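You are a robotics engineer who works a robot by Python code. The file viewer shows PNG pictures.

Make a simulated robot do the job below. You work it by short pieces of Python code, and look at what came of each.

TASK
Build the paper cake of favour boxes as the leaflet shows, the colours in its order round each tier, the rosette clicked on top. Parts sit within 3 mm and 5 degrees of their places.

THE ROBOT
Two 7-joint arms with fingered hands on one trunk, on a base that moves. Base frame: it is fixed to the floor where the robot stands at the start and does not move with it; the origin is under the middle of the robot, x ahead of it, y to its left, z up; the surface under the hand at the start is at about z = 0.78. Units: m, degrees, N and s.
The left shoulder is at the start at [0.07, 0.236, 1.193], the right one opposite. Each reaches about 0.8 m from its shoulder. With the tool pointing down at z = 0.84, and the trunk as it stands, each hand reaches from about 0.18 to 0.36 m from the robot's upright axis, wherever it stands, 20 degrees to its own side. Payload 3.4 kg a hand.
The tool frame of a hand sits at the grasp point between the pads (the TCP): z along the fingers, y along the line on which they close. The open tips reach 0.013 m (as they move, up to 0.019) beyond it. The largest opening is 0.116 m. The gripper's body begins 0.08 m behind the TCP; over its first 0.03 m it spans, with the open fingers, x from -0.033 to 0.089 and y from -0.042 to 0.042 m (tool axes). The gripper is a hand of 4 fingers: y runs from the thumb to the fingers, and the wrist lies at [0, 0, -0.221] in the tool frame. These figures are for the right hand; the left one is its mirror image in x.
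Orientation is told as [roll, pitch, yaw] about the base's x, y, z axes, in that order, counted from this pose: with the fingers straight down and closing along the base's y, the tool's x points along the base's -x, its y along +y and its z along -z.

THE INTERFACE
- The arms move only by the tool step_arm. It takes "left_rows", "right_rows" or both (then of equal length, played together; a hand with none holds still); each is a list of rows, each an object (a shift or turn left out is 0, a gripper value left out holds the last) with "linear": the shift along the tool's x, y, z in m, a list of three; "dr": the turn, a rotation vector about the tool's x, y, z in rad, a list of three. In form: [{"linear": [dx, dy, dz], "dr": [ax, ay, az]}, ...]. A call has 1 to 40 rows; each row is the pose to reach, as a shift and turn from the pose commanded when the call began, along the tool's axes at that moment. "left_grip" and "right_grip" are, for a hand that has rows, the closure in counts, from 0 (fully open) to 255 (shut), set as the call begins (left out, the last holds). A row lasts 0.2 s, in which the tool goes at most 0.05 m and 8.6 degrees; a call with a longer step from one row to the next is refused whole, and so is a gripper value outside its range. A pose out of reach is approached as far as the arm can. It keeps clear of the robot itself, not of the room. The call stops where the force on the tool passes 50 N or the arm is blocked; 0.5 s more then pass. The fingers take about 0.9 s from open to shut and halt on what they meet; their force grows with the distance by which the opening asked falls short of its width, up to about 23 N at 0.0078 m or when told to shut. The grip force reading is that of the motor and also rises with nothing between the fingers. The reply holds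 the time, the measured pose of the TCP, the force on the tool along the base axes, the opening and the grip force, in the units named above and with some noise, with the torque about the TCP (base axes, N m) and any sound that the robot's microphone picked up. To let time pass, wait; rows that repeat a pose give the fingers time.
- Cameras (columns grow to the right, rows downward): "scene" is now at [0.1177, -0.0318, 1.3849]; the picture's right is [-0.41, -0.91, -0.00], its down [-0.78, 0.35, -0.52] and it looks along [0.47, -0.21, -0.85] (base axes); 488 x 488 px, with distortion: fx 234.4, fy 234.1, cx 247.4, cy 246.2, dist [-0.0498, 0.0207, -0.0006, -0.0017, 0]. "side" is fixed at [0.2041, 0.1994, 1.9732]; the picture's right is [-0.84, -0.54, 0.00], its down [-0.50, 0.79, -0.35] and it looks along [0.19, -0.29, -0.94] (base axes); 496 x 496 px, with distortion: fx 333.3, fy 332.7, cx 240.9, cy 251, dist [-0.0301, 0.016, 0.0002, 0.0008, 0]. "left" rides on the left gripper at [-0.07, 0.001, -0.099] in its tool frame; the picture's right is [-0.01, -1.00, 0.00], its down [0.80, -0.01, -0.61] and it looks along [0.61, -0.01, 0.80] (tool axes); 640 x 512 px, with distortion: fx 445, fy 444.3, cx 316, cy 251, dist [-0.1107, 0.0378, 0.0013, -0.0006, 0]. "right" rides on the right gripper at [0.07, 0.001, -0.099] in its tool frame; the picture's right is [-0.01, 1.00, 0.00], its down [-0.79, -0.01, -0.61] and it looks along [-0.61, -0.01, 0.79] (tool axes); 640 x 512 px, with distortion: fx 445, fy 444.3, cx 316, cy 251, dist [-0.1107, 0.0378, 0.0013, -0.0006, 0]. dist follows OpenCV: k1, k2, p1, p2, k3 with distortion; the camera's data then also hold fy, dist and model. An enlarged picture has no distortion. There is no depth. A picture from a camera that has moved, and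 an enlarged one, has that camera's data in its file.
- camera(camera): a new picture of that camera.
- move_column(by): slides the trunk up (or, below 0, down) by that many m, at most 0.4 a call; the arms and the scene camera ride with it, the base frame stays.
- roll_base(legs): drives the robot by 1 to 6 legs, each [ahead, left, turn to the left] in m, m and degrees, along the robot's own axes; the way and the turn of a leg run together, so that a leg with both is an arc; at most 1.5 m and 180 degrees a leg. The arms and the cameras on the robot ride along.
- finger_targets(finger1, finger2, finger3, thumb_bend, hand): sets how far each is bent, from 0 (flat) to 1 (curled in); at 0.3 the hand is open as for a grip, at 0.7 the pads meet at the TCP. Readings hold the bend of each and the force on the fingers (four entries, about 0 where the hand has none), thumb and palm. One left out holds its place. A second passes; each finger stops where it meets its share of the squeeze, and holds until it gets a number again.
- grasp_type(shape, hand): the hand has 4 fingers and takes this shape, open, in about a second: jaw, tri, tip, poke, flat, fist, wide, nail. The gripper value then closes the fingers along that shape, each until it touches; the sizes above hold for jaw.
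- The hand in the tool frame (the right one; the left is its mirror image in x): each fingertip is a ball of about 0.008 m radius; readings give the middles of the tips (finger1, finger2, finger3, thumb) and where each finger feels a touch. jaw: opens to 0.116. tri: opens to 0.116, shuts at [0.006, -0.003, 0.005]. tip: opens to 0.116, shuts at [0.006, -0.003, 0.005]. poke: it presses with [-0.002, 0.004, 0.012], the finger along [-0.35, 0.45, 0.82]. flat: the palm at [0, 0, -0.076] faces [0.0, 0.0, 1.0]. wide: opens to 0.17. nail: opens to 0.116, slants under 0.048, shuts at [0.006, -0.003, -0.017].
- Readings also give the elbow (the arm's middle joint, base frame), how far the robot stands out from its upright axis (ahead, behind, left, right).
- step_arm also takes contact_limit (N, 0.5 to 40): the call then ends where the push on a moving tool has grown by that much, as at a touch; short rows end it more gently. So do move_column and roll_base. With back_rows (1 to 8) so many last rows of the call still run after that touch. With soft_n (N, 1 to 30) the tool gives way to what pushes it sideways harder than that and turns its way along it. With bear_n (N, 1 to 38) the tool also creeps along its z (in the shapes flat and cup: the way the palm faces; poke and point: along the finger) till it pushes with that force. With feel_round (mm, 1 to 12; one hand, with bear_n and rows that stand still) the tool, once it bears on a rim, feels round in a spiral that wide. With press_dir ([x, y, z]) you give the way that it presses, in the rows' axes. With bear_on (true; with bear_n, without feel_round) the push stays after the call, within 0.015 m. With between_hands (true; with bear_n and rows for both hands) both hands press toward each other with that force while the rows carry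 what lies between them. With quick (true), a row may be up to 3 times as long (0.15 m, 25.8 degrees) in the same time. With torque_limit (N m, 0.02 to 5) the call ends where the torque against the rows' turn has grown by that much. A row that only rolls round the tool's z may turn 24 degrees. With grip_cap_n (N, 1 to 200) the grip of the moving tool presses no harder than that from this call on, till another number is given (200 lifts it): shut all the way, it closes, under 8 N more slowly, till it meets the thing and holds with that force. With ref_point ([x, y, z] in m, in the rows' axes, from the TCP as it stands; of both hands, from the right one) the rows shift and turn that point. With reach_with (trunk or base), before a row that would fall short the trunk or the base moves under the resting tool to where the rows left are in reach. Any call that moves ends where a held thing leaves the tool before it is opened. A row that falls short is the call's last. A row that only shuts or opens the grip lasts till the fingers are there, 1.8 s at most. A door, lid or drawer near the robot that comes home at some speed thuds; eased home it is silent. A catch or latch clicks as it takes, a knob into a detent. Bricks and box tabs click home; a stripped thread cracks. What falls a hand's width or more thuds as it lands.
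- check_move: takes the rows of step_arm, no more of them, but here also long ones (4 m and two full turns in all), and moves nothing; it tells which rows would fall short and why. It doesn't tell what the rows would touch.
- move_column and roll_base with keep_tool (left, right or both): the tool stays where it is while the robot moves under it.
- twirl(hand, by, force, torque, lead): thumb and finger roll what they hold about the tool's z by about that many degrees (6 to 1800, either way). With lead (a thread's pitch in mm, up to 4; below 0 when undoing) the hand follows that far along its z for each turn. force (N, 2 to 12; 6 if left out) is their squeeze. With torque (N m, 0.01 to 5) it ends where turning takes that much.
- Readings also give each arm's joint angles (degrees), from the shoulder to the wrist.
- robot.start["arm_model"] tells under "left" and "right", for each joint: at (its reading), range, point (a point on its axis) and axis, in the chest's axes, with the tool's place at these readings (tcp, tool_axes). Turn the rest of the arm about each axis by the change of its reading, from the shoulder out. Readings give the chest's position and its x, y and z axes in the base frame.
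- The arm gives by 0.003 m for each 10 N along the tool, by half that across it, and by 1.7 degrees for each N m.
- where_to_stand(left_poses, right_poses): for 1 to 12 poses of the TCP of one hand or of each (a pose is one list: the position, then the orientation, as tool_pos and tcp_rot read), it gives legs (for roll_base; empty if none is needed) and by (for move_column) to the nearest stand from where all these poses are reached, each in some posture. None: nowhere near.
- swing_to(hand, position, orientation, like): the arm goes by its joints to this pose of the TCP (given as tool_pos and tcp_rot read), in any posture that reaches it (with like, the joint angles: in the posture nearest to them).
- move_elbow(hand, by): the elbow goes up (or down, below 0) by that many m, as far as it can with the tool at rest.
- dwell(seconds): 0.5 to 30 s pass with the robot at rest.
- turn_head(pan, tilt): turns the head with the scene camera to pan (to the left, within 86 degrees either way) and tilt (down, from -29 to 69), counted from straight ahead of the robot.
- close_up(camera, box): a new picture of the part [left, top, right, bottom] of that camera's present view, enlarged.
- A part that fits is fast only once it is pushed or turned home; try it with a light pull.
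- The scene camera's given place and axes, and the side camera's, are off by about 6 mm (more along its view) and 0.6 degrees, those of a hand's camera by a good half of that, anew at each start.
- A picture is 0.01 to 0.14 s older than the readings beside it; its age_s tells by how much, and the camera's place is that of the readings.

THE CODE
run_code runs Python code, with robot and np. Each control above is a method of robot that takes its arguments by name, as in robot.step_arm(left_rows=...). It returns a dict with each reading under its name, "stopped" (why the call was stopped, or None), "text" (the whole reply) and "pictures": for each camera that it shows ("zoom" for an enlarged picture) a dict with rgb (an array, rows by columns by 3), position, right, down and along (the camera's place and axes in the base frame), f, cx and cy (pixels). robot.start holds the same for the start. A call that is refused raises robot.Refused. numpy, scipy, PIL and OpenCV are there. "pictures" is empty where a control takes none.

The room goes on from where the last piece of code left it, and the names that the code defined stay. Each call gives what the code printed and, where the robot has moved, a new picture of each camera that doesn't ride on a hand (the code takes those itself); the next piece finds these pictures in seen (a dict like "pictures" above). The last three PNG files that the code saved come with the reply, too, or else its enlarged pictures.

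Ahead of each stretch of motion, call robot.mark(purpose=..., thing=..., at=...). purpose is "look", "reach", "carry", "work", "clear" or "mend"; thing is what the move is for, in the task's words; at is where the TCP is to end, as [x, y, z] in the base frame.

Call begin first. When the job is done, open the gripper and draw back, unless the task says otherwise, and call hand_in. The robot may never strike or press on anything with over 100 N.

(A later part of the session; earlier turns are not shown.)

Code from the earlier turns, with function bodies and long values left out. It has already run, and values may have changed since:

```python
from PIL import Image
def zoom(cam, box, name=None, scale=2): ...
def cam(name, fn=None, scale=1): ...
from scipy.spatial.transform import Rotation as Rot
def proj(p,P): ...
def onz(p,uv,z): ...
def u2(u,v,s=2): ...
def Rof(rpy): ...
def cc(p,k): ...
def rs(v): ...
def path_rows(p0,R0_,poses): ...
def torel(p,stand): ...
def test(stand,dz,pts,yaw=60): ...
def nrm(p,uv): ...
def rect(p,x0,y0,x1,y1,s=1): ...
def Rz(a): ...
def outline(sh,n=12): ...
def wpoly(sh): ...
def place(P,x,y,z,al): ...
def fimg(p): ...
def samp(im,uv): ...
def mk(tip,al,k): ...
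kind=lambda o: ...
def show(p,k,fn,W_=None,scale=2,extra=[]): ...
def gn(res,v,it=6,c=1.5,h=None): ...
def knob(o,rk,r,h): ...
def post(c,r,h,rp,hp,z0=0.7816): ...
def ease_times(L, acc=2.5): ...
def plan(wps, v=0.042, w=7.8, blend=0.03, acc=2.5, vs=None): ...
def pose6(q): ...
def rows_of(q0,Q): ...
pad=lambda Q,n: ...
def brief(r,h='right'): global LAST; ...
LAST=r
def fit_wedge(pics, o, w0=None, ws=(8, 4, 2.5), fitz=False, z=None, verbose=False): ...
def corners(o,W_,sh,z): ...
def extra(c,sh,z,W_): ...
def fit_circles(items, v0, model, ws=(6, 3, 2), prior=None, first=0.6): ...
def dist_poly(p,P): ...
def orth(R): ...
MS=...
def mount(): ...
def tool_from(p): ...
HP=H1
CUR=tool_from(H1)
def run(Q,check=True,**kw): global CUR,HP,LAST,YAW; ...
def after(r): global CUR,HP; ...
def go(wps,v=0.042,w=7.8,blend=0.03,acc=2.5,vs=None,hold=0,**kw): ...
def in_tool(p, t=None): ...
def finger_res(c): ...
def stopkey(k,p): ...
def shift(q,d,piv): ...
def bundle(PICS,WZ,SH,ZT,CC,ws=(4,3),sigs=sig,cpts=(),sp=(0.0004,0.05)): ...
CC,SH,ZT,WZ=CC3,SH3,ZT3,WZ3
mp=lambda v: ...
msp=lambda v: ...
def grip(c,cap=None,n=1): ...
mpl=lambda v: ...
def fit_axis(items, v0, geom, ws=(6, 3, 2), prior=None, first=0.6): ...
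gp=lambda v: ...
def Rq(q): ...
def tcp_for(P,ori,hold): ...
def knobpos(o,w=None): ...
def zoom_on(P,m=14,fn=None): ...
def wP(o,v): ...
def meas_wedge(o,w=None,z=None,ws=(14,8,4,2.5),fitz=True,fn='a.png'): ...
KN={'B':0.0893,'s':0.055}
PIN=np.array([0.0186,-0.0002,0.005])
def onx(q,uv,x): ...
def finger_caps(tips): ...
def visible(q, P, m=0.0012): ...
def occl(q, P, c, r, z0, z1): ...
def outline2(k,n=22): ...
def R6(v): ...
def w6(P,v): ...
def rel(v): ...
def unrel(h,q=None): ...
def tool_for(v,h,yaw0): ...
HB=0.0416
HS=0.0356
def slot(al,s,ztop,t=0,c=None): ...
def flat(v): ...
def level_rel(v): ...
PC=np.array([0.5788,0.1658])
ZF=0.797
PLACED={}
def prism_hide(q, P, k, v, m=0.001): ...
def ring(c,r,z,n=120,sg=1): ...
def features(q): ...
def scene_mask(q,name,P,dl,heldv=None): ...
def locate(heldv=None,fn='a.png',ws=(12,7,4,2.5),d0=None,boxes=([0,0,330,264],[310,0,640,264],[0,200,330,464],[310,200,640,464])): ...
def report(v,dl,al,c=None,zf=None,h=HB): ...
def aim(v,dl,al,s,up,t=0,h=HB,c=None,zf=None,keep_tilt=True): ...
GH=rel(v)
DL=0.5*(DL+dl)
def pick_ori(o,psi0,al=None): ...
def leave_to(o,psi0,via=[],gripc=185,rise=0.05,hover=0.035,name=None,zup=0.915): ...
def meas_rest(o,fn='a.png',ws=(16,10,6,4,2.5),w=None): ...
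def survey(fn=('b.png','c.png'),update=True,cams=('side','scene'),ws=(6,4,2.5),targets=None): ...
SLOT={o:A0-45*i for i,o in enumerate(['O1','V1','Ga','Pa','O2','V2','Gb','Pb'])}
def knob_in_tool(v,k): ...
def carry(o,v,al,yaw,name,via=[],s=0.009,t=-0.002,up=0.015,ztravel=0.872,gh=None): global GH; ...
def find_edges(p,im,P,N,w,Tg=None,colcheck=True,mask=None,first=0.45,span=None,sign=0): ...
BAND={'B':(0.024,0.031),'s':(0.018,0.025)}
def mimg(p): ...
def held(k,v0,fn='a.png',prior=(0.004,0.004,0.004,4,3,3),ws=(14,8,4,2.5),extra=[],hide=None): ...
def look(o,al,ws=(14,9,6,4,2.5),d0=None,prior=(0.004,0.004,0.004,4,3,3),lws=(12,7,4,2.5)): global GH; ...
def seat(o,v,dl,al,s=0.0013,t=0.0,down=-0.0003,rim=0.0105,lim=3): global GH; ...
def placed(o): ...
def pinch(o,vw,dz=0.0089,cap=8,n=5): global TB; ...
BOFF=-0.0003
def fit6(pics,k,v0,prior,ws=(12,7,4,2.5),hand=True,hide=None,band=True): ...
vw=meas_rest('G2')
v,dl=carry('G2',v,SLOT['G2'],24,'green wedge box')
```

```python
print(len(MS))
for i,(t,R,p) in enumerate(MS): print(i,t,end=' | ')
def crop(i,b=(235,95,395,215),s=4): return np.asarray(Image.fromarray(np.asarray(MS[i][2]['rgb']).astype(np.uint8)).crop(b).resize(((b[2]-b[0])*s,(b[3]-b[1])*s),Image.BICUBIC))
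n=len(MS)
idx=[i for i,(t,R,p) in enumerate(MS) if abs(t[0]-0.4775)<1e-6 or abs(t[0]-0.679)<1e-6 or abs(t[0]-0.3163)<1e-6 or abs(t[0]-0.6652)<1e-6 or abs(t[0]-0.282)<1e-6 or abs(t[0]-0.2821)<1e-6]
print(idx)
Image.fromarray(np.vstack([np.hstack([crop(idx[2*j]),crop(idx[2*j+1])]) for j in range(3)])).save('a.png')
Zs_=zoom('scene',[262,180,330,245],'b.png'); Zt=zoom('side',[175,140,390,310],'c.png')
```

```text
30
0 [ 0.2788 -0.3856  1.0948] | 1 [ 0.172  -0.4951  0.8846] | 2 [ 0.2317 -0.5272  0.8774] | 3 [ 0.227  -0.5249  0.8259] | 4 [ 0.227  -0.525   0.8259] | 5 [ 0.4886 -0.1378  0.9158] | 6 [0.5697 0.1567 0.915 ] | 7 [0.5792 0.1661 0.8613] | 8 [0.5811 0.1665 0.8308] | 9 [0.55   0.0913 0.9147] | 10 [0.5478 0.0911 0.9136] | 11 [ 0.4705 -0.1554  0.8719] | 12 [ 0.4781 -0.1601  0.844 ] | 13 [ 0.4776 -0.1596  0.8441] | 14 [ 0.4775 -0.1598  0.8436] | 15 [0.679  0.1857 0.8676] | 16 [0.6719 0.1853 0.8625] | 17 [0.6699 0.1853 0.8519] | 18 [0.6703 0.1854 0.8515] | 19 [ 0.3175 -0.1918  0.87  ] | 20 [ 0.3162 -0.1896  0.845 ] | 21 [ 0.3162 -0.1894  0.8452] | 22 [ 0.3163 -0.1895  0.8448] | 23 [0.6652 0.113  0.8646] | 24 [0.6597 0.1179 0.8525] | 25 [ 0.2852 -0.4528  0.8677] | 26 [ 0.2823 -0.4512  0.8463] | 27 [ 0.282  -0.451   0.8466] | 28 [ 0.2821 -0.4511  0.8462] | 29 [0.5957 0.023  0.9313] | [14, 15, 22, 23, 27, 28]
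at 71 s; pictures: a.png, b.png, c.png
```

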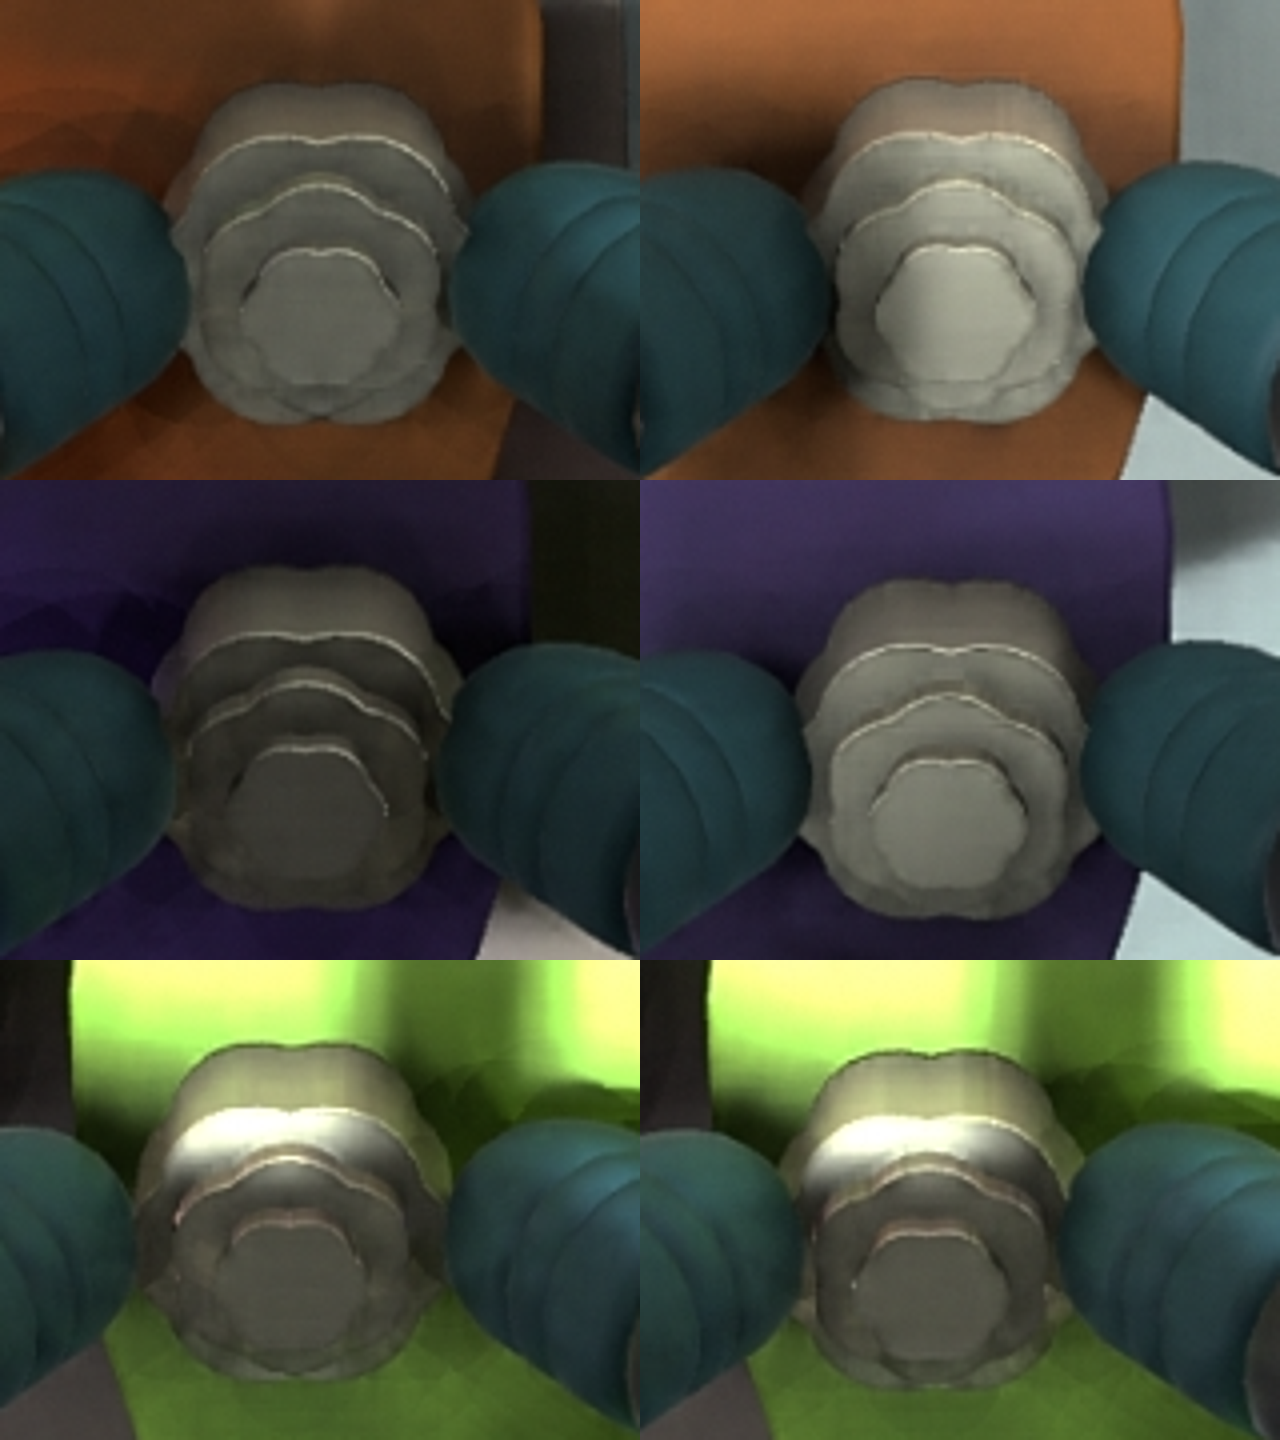

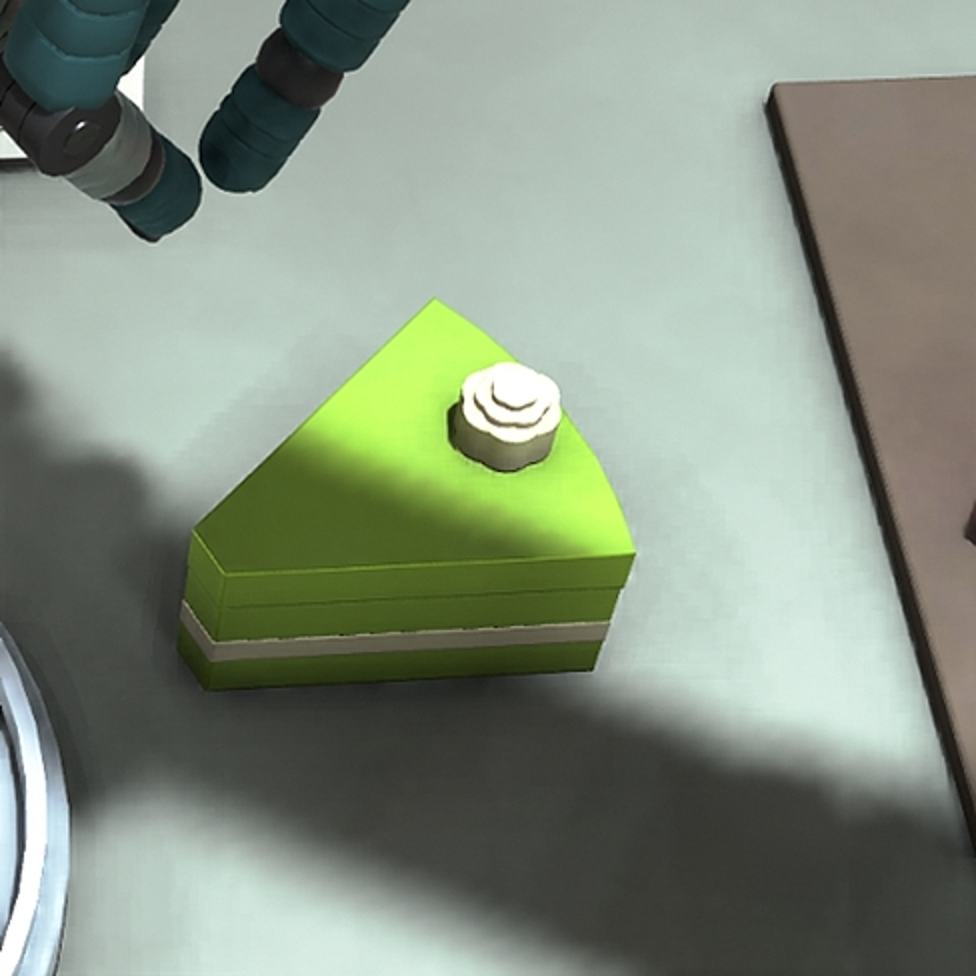

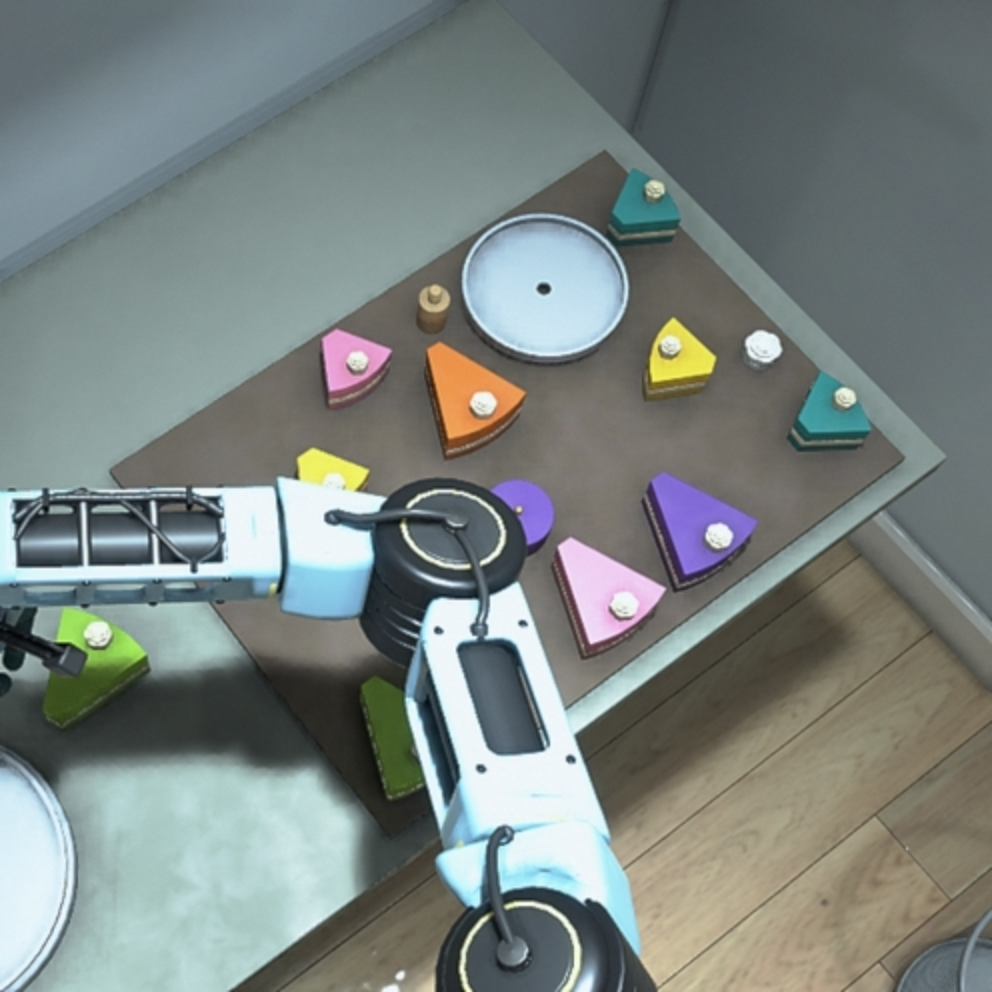

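```python
sv=(CUR.copy(),LAST)
tp=[[0.019,0.017,0.004],[-0.019,0.006,0.004],[-0.019,-0.006,0.004],[0.019,-0.017,0.004]]
for i,name,sgn in [(12,'O1 open',1),(13,'O1 touch',1),(14,'O1 grip',1),(15,'O1 hover',1),(17,'O1 low',1),(20,'V1 open',1),(21,'V1 touch',1),(22,'V1 grip',1),(23,'V1 hover',1),(26,'G2 open',-1),(27,'G2 touch',-1),(28,'G2 grip',-1)]:
    p=MS[i][2]; CUR=tool_from(p); q=cc(p,'right'); LAST={'right_fingertips':tp if 'open' not in name else [[0.019,0.028,0.004],[-0.019,0.028,0.004],[-0.019,-0.028,0.004],[0.019,-0.028,0.004]]}
    al=CUR[3]+90*sgn; kn=CUR[:3]+Rq(CUR)@[0.0188,0,0.0135]; v0=np.r_[kn-Rz(al)@[KN['B'],0,0],al,0,0]
    f=fit6([q],'B',v0,(0.004,0.004,0.004,4,3,3),ws=(10,7,4,2.5,2)); g=rel(f[0]); Rr_=Rq(CUR)
    print(name,'knob',np.round(knob_in_tool(f[0],'B')*1000,2),'yaw',round(f[0][3]-al,2),'tilt',np.round(f[0][4:],2),f[1:3],round(f[3],2))
CUR,LAST=sv
zs=cc(Zs_,'scene'); Pq=onz(zs,[u2(194,528),u2(225,575),u2(435,298),u2(636,553)],0.827); ax=(Pq[2]+Pq[3]-Pq[0]-Pq[1])[:2]; al=np.degrees(np.arctan2(ax[1],ax[0]))
w=mk((Pq[0]+Pq[1])[:2]/2,al,'B'); f=fit6([zs,cc(Zt,'side')],'B',np.r_[w[:2],0.827,w[2],0,0],(0.004,0.004,0.003,4,1e-3,1e-3),ws=(6,4,2.5),hand=False); print(f[:4]); G2v=f[0]; print(knobpos('G2',[G2v[0],G2v[1],G2v[3]]))
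print(LAST['text'])
```

```text
O1 open knob [19.45 -0.7  14.66] yaw 0.06 tilt [0.18 0.41] (58, 61) 0.18
O1 touch knob [19.12  0.24 13.59] yaw 0.04 tilt [0.   0.35] (44, 48) 0.15
O1 grip knob [19.09  1.16 13.26] yaw -0.5 tilt [-0.33  0.55] (46, 47) 0.11
O1 hover knob [19.15  0.97 13.37] yaw -2.07 tilt [0.   0.13] (55, 64) 0.15
O1 low knob [18.77  1.   13.42] yaw -2.26 tilt [0.89 0.52] (71, 80) 0.12
V1 open knob [19.34 -0.29 13.12] yaw -0.13 tilt [0.23 0.23] (94, 96) 0.1
V1 touch knob [19.27  0.29 13.21] yaw -0.1 tilt [0.26 0.24] (83, 85) 0.09
V1 grip knob [19.13  0.3  12.6 ] yaw -0.43 tilt [-0.02  0.05] (85, 85) 0.08
V1 hover knob [17.58  0.38 13.25] yaw -1.64 tilt [ 0.84 -0.06] (79, 85) 0.15
G2 open knob [19.01  0.16 15.22] yaw 0.02 tilt [1.37 0.92] (94, 94) 0.26
G2 touch knob [18.65 -1.05 15.46] yaw 0.1 tilt [1.29 0.79] (87, 87) 0.19
G2 grip knob [18.32 -1.17 14.85] yaw 0.23 tilt [1.37 0.67] (86, 87) 0.18
(array([  0.5656,   0.0272,   0.8218, -88.1464,  -0.    ,   0.    ]), 222, 238, 0.25044290414403525)
[ 0.5685 -0.0621]
t: 71.1
left_tool_pos: [0.3482, 0.675, 1.0792]
left_tcp_rot: [-0.1, 0.0, -0.1]
left_ft_force: [-1.3, -0.1, 0.4]
left_torque: [0.01, -0.03, -0.03]
left_width: 0.1159
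left_finger_force: 0.0
left_shape: jaw
left_bend: [0.3, 0.3, 0.3, 0.3]
left_finger forces: [0.1, 0.1, 0.0, 0.0, 0.1, 0.0]
left_fingertips: [[-0.0193, 0.0657, 0.0051], [0.0184, 0.0664, 0.0053], [0.0181, -0.0661, 0.0056], [-0.0189, -0.067, 0.0054]]
left_joint angles: [101.2, 108.5, -75.1, 137.1, -73.1, 109.5, -58.9]
left_elbow: [0.0859, 0.7982, 1.1877]
right_tool_pos: [0.5957, 0.023, 0.9313]
right_tcp_rot: [-0.3, -4.0, 9.1]
right_ft_force: [-0.4, 0.7, -0.1]
right_torque: [0.02, -0.06, -0.02]
right_width: 0.0003
right_finger_force: 0.1
right_shape: tri
right_bend: [0.7, 0.7, 0.7, 0.68]
right_finger forces: [0.1, 0.0, 0.0, 0.1, 0.0, 0.0]
right_fingertips: [[0.019, 0.0086, 0.0041], [-0.0182, 0.0073, 0.0059], [-0.0184, -0.0074, 0.0062], [0.0194, -0.0111, 0.0052]]
right_joint angles: [60.8, 51.2, -58.8, 95.1, 70.3, -95.6, -61.9]
right_elbow: [0.3251, -0.1383, 1.1136]
right joints allow a turn about the tool's z of: [240.0, -110.0]
trunk travel left (down, up): [-0.704, 0.236]
robot x, y, heading: [0.0817, 0.2972, -0.0]
stands out: [0.554, 0.263, 0.569, 0.51]
chest position: [0.0807, 0.2942, 1.1939]
chest axes: [[1.0, -0.0013, -0.0009], [0.0013, 1.0, 0.0007], [0.0009, -0.0007, 1.0]]
head pan, tilt: [-24.3, 58.5]
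stopped in row 22 (right hand): the held thing left the tool; the commanded pose is now the measured one
at 71 s; pictures: none, as the robot has not moved
```

```python
REPL=[]
def after(r):
    global HP,CUR
    brief(r); REPL.append(r['text']); HP=cam('right'); CUR=tool_from(HP); MS.append((np.array(r['right_tool_pos']),Rof(r['right_tcp_rot']),HP))
    for l in r['text'].split('\n'):
        if l.startswith('right') and ('touch' in l or 'feel' in l): print('   ',l)
PITCH=-2.; WZ['G2']=np.array([G2v[0],G2v[1],G2v[3]]); k=knobpos('G2'); ori=pick_ori('G2',2)
robot.mark(purpose='mend',thing='fallen green wedge box',at=tcp_for([*k,G2v[2]+0.008],ori,PIN)[:3].tolist())
r=go([tcp_for([*k,G2v[2]+0.07],ori,PIN),tcp_for([*k,G2v[2]+0.035],ori,PIN)],vs=[0.035,0.025],right_grip=185,grip_cap_n=200)
vw=meas_rest('G2',w=G2v)
```

```text
t 73.0 stop None pos [0.5876, -0.0612, 0.8596] rot [0.1, -1.9, 1.4] F [0.4, -1.2, 1.0] T [0.01, -0.02, -0.01] w 0.0313 gf 0.0
   q [52.4, 57.8, -58.2, 86.7, 70.4, -85.8, -67.6] elbow [0.2887, -0.1591, 1.1052] chest [0.082, 0.2949, 1.1938] ff [0.0, 0.1, 0.0, 0.0, 0.0, 0.0]
   >> right joints allow a turn about the tool's z of: [300.0, -100.0]
   rows 7 err mm [ 0.  -0.6 -1.6] deg [-0.48  0.15  0.18]
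held [  0.5652   0.0283   0.8231 -87.7258  -0.0354  -0.0057] in 82 of 86 med 0.22 sd [0.06 0.03 0.1  0.05 0.08 0.08]
   from map mm [-0.4  1.1  1.3] deg 0.42
at 73 s; pictures: scene, side, a.png
```

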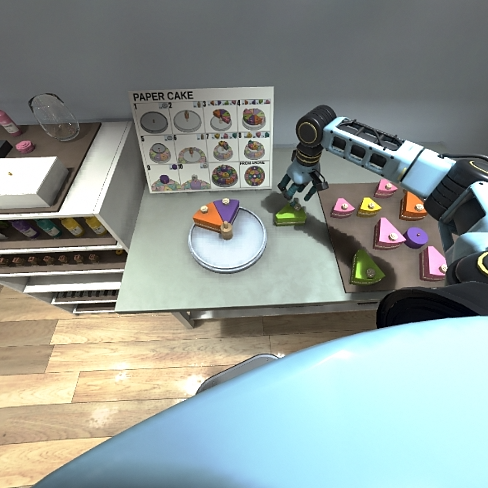

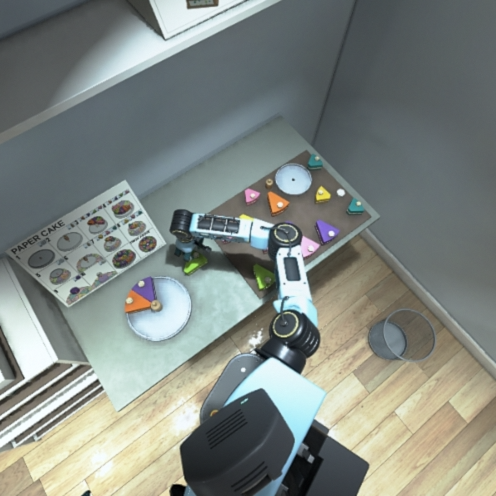

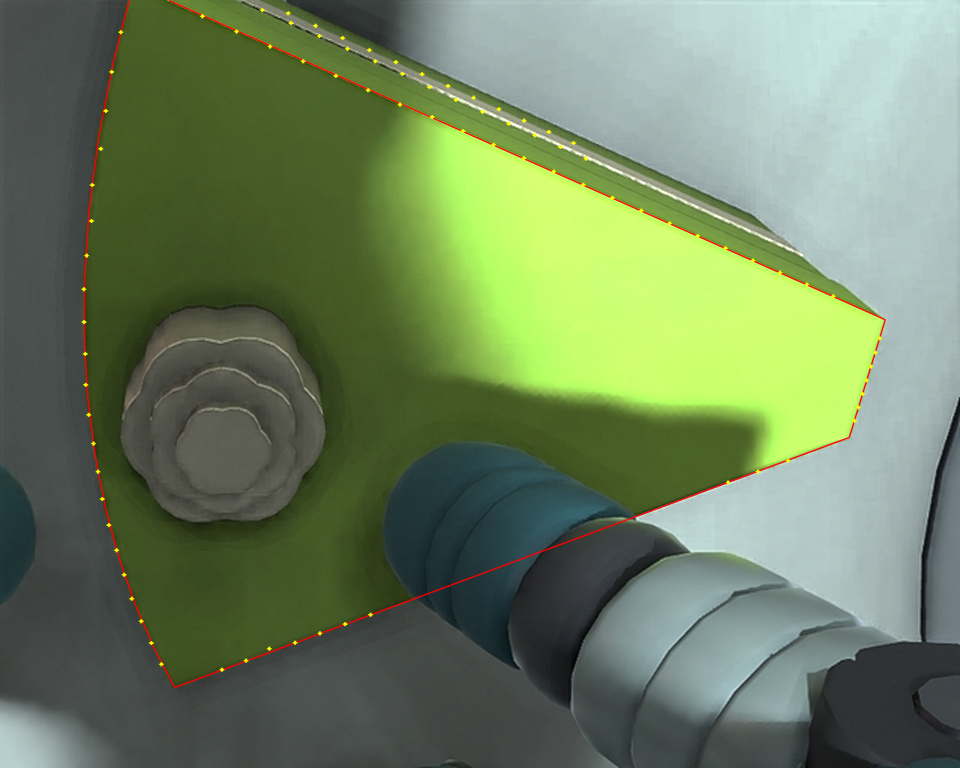

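```python
PIN=np.array([0.0192,-0.0002,0.005])
def down_to_knob(o,vw,dz=0.0076):
    k=kind(o); kn=w6(np.array([[KN[k],0,0]]),vw)[0]; ori=pick_ori(o,CUR[3],vw[3])
    tg=tcp_for(kn+[0,0,dz],ori,PIN); t1=tg.copy(); t1[2]+=0.012
    go([t1,tg],v=0.009,blend=0.01,acc=1.5)
    v=held(k,vw,'a.png',prior=(0.003,0.003,0.002,2,0.1,0.1),ws=(8,5,2.5)); kn=w6(np.array([[KN[k],0,0]]),v)[0]
    e=Rz(CUR[3]).T@(CUR[:3]+Rq(CUR)@PIN-kn); print('   tips from knob foot mm (across, along, up)',np.round(e*1000,1)); return v,e
v,e=down_to_knob('G2',vw)
if abs(e[0])<0.0012 and e[2]<0.0088:
    r=grip(222,None,2)
    v=held('B',v,'a.png',ws=(8,5,2.5)); print('   knob in tool',np.round(knob_in_tool(v,'B')*1000,1))
    Zk=zoom('right',[245,100,385,212],'b.png')
```

```text
t 74.5 stop None pos [0.588, -0.059, 0.8363] rot [-0.2, -2.1, 2.3] F [0.2, -0.1, 2.4] T [0.03, 0.05, -0.02] w 0.0312 gf 0.2
   q [50.5, 56.4, -59.1, 84.9, 68.8, -82.7, -68.7] elbow [0.2925, -0.1541, 1.0926] chest [0.0817, 0.2953, 1.1938] ff [1.8, 0.0, 0.0, 0.0, 0.1, 0.0]
   >> right joints allow a turn about the tool's z of: [300.0, -100.0]
    right_touch: [[0.0229, 0.0265, 0.0145], -, -, -]
   rows 5 err mm [ 0.8 -0.3 -0.2] deg [ 0.12 -0.1  -0.15]
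held [  0.5659   0.0277   0.8223 -87.5695  -0.0014  -0.0102] in 98 of 102 med 0.32 sd [0.06 0.03 0.09 0.05 0.07 0.08]
   tips from knob foot mm (across, along, up) [-0.2  0.2  8.1]
t 76.6 stop None pos [0.5876, -0.0595, 0.8358] rot [-0.2, -2.1, 2.3] F [1.0, -0.4, 3.4] T [0.06, 0.04, 0.0] w 0.0164 gf 5.0
   q [50.4, 56.5, -59.1, 84.9, 68.8, -82.6, -68.7] elbow [0.2925, -0.1541, 1.0926] chest [0.0819, 0.2952, 1.1938] ff [8.8, 0.1, 0.0, 0.0, 5.8, 0.1]
   >> right joints allow a turn about the tool's z of: [300.0, -100.0]
    right_touch: [[0.0197, 0.0128, 0.006], -, -, [0.019, -0.0098, 0.0039]]
   tips [[0.0192, 0.017, 0.0043], [-0.0193, 0.0078, 0.0009], [-0.0187, -0.0082, 0.0012], [0.0193, -0.0153, 0.0033]]
held [  0.5656   0.0279   0.8227 -87.3758  -0.0061  -0.0445] in 89 of 91 med 0.24 sd [0.06 0.04 0.14 0.05 0.13 0.19]
   knob in tool [19.2  0.6 12.7]
at 77 s; pictures: scene, side, a.png, b.png
```

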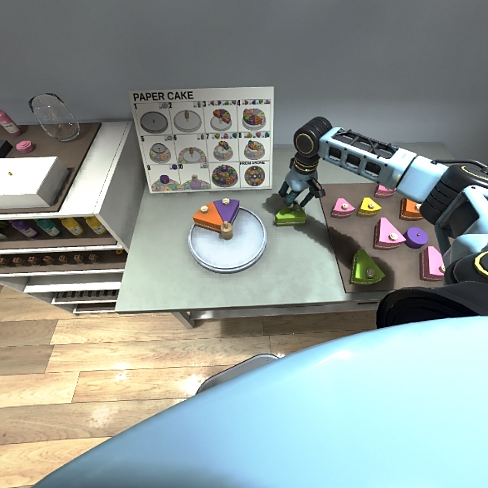

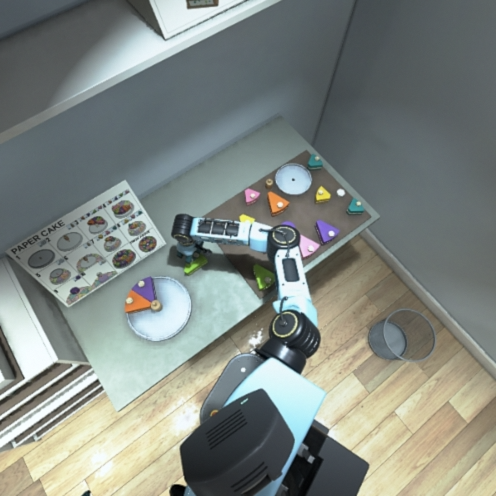

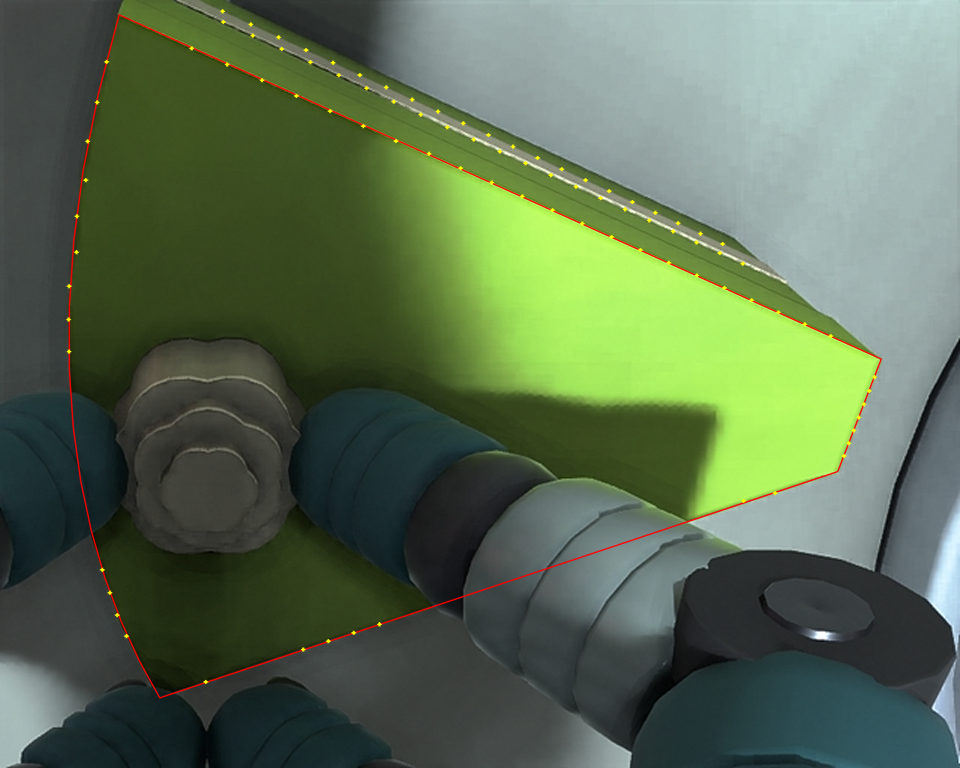

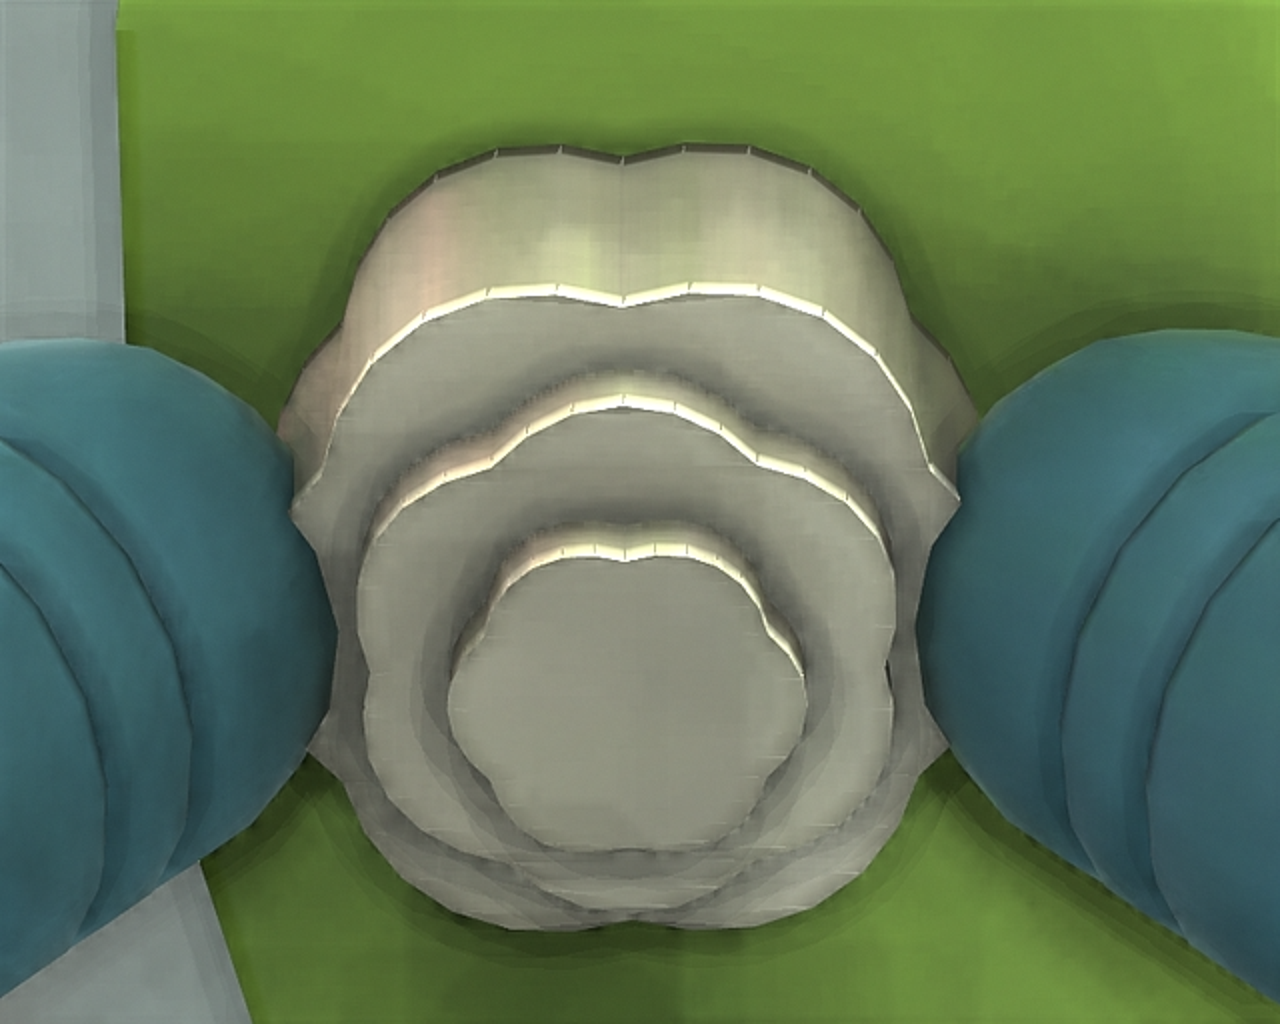

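```python
GH=level_rel(v); al=SLOT['G2']; tg=slot(al,0.009,ZF+HB+0.015,-0.002); tg[:3]+=DL; hov=tool_for(tg,GH,24)
l=CUR.copy(); l[2]=hov[2]+0.006; u=hov.copy(); u[2]+=0.006
robot.mark(purpose='carry',thing='green wedge box',at=tool_for(slot(al,0.0012,ZF+HB),GH,24)[:3].tolist())
r=go([l,u,hov],vs=[0.015,0.025,0.012],w=5,blend=0.012); print(r['right_fingertips'])
assert not r['stopped']
v,dl=look('G2',al)
Zk=zoom('right',[245,100,385,212],'c.png')
```

```text
t 79.7 stop None pos [0.6342, 0.0814, 0.8662] rot [-0.3, -2.2, 23.8] F [-0.4, 0.1, -0.5] T [0.01, -0.04, -0.01] w 0.0164 gf 4.9
   q [60.2, 35.0, -63.1, 77.2, 63.9, -90.4, -77.9] elbow [0.3622, -0.082, 1.0886] chest [0.0824, 0.2947, 1.193] ff [5.7, 0.0, 0.1, 0.0, 5.7, 0.0]
   >> right joints allow a turn about the tool's z of: [290.0, -90.0]
    right_touch: [[0.0193, 0.0104, 0.0036], -, -, [0.0191, -0.0095, 0.0042]]
   rows 12 err mm [-0.3 -0.6 -0.8] deg [ 0.02 -0.22 -0.06]
[[0.0192, 0.017, 0.0043], [-0.0189, 0.0074, 0.0027], [-0.0195, -0.0095, 0.0022], [0.0193, -0.0153, 0.0033]]
held [  0.5815   0.1557   0.8493 -65.8716  -0.0462  -1.8234] in 90 of 90 med 0.21 sd [0.05 0.04 0.12 0.05 0.13 0.2 ]
   turned in the pinch [-0.11 -1.6   0.02] knob [19.3  0.7 12.8]
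map->hand mm [ 1.23 -1.01 -0.51] deg [ 0.03 -0.1   0.08] sd [0.16 0.21 0.31] {'floor': [6, 6], 'post top': [16, 21], 'post foot': [10, 12], 'O1': [8, 8], 'V1': [7, 7]}
apex radial 8.9 tang -2.4 up 11.2 mm; turn 0.03 deg; tilt [-0.05 -1.82]
at 80 s; pictures: scene, side, b.png, a.png, c.png
```

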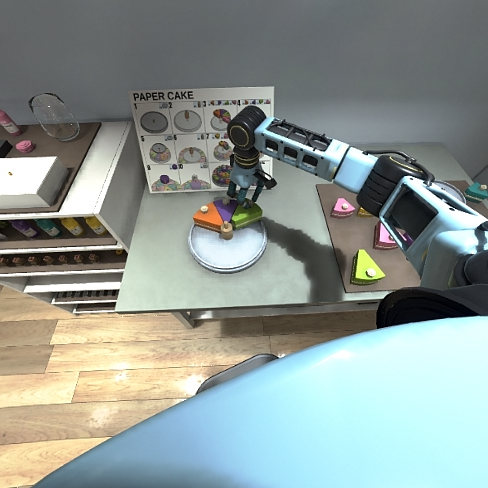

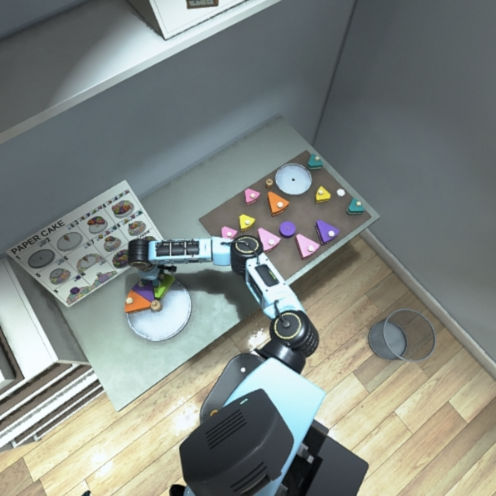

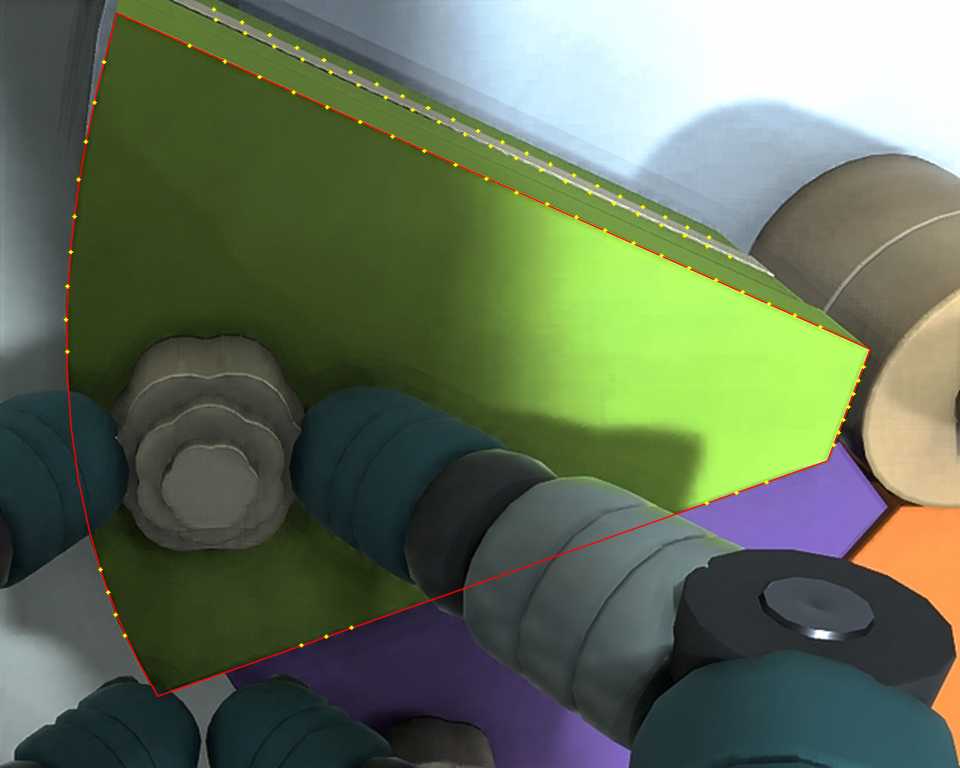

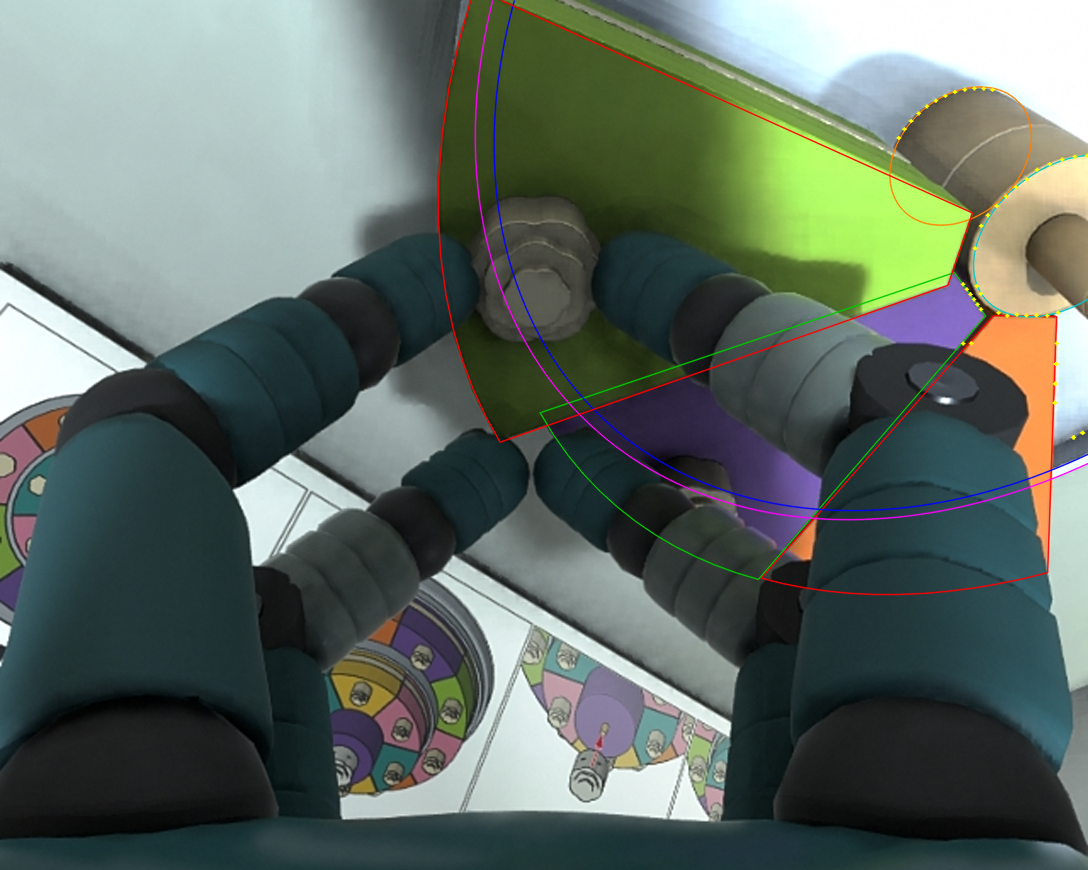

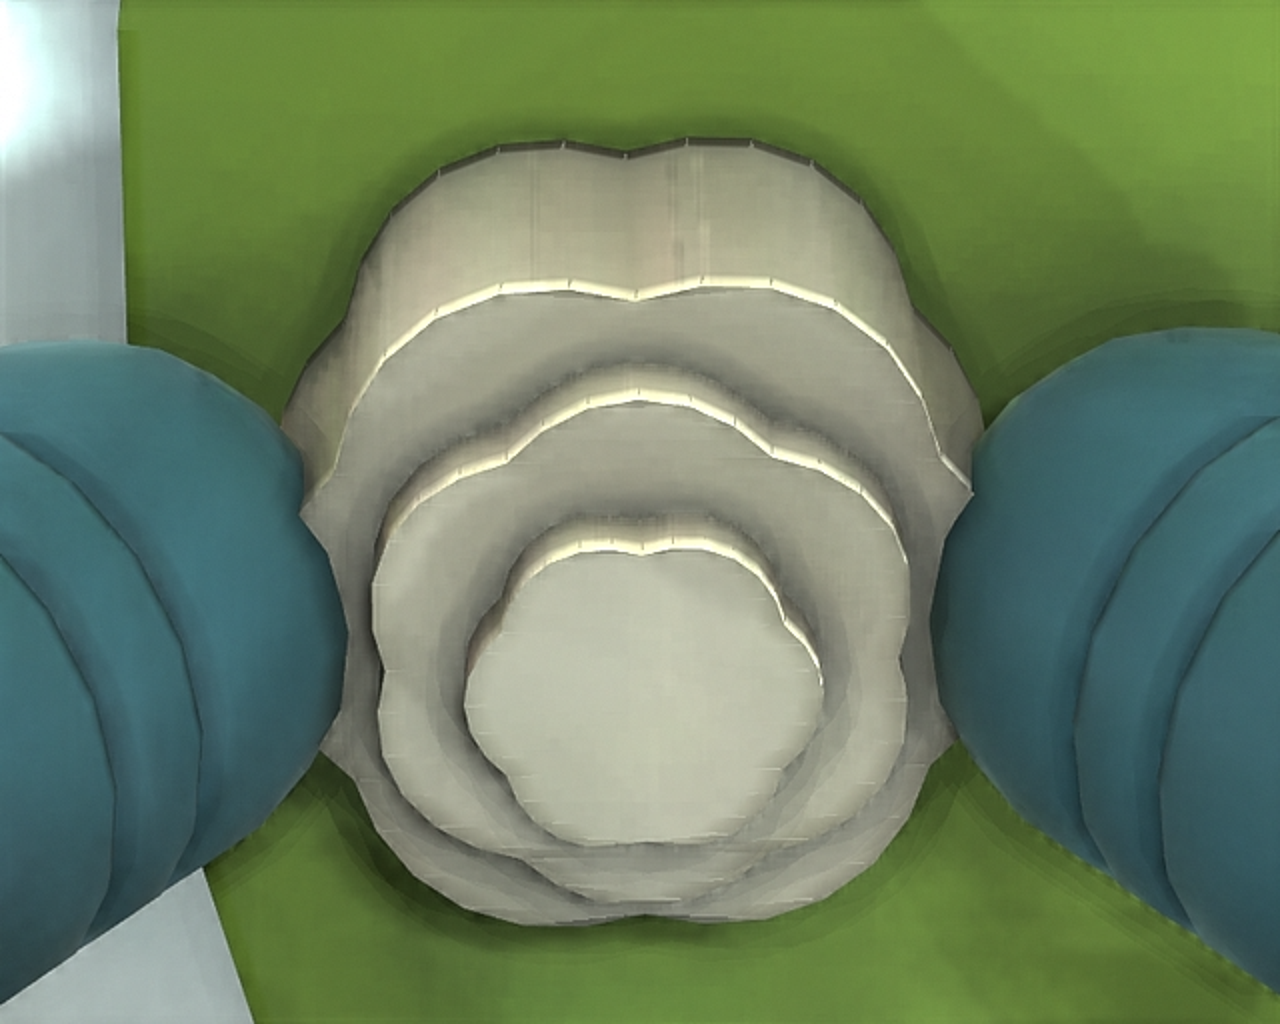

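```python
def seat(o,v,dl,al,s=0.0013,t=0.0,down=-0.0003,rim=0.0105,lim=3):
    global GH
    k=kind(o); kw=dict(h=HB,c=PC,zf=ZF) if k=='B' else dict(h=HS,c=PC2,zf=ZF2)
    GH=rel(v); a=aim(v,dl,al,s,rim,t,keep_tilt=False,**kw); b=aim(v,dl,al,s,down,t,keep_tilt=False,**kw)
    Q=np.vstack([plan([CUR,a],v=0.004,w=1.2,acc=1),plan([a,b],v=0.004,w=1.5,acc=1)])
    r=run(Q,contact_limit=lim); return look(o,al,ws=(3,2),d0=dl,prior=(0.001,0.001,0.001,1,0.5,0.5),lws=(8,4,2.5,2))
v,dl=seat('G2',v,dl,SLOT['G2'])
Zs_=zoom('scene',[185,175,275,265],'c.png')
```

```text
t 81.9 stop None pos [0.6338, 0.0912, 0.8529] rot [1.5, -1.8, 23.7] F [-0.7, -0.6, 3.2] T [-0.01, 0.04, 0.0] w 0.0145 gf 1.1
   q [59.2, 33.3, -63.0, 74.5, 64.5, -89.0, -79.0] elbow [0.3629, -0.0716, 1.0833] chest [0.0819, 0.2948, 1.193] ff [2.8, 0.0, 0.1, 0.0, 2.7, 0.0]
   >> right joints allow a turn about the tool's z of: [290.0, -90.0]
    right_touch: [[0.0187, 0.0119, 0.0045], -, -, [0.0187, -0.0095, 0.0049]]
   rows 8 err mm [-0.7  1.5  0.5] deg [-0.06  0.02  0.51]
held [  0.5797   0.1654   0.8381 -65.9786  -0.1851  -0.0206] in 84 of 85 med 0.16 sd [0.05 0.04 0.11 0.05 0.12 0.15]
   turned in the pinch [ 0.33 -0.04 -0.02] knob [19.4  1.  13.1]
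map->hand mm [ 1.17 -0.65 -0.88] deg [ 0.02 -0.04  0.07] sd [0.1  0.07 0.09] {'rim out': [15, 15], 'floor': [3, 3], 'post top': [22, 28], 'post foot': [10, 10], 'V1': [17, 22]}
apex radial -0.3 tang -0.2 up 0.4 mm; turn -0.08 deg; tilt [-0.19 -0.02]
at 82 s; pictures: scene, side, b.png, a.png, c.png
```

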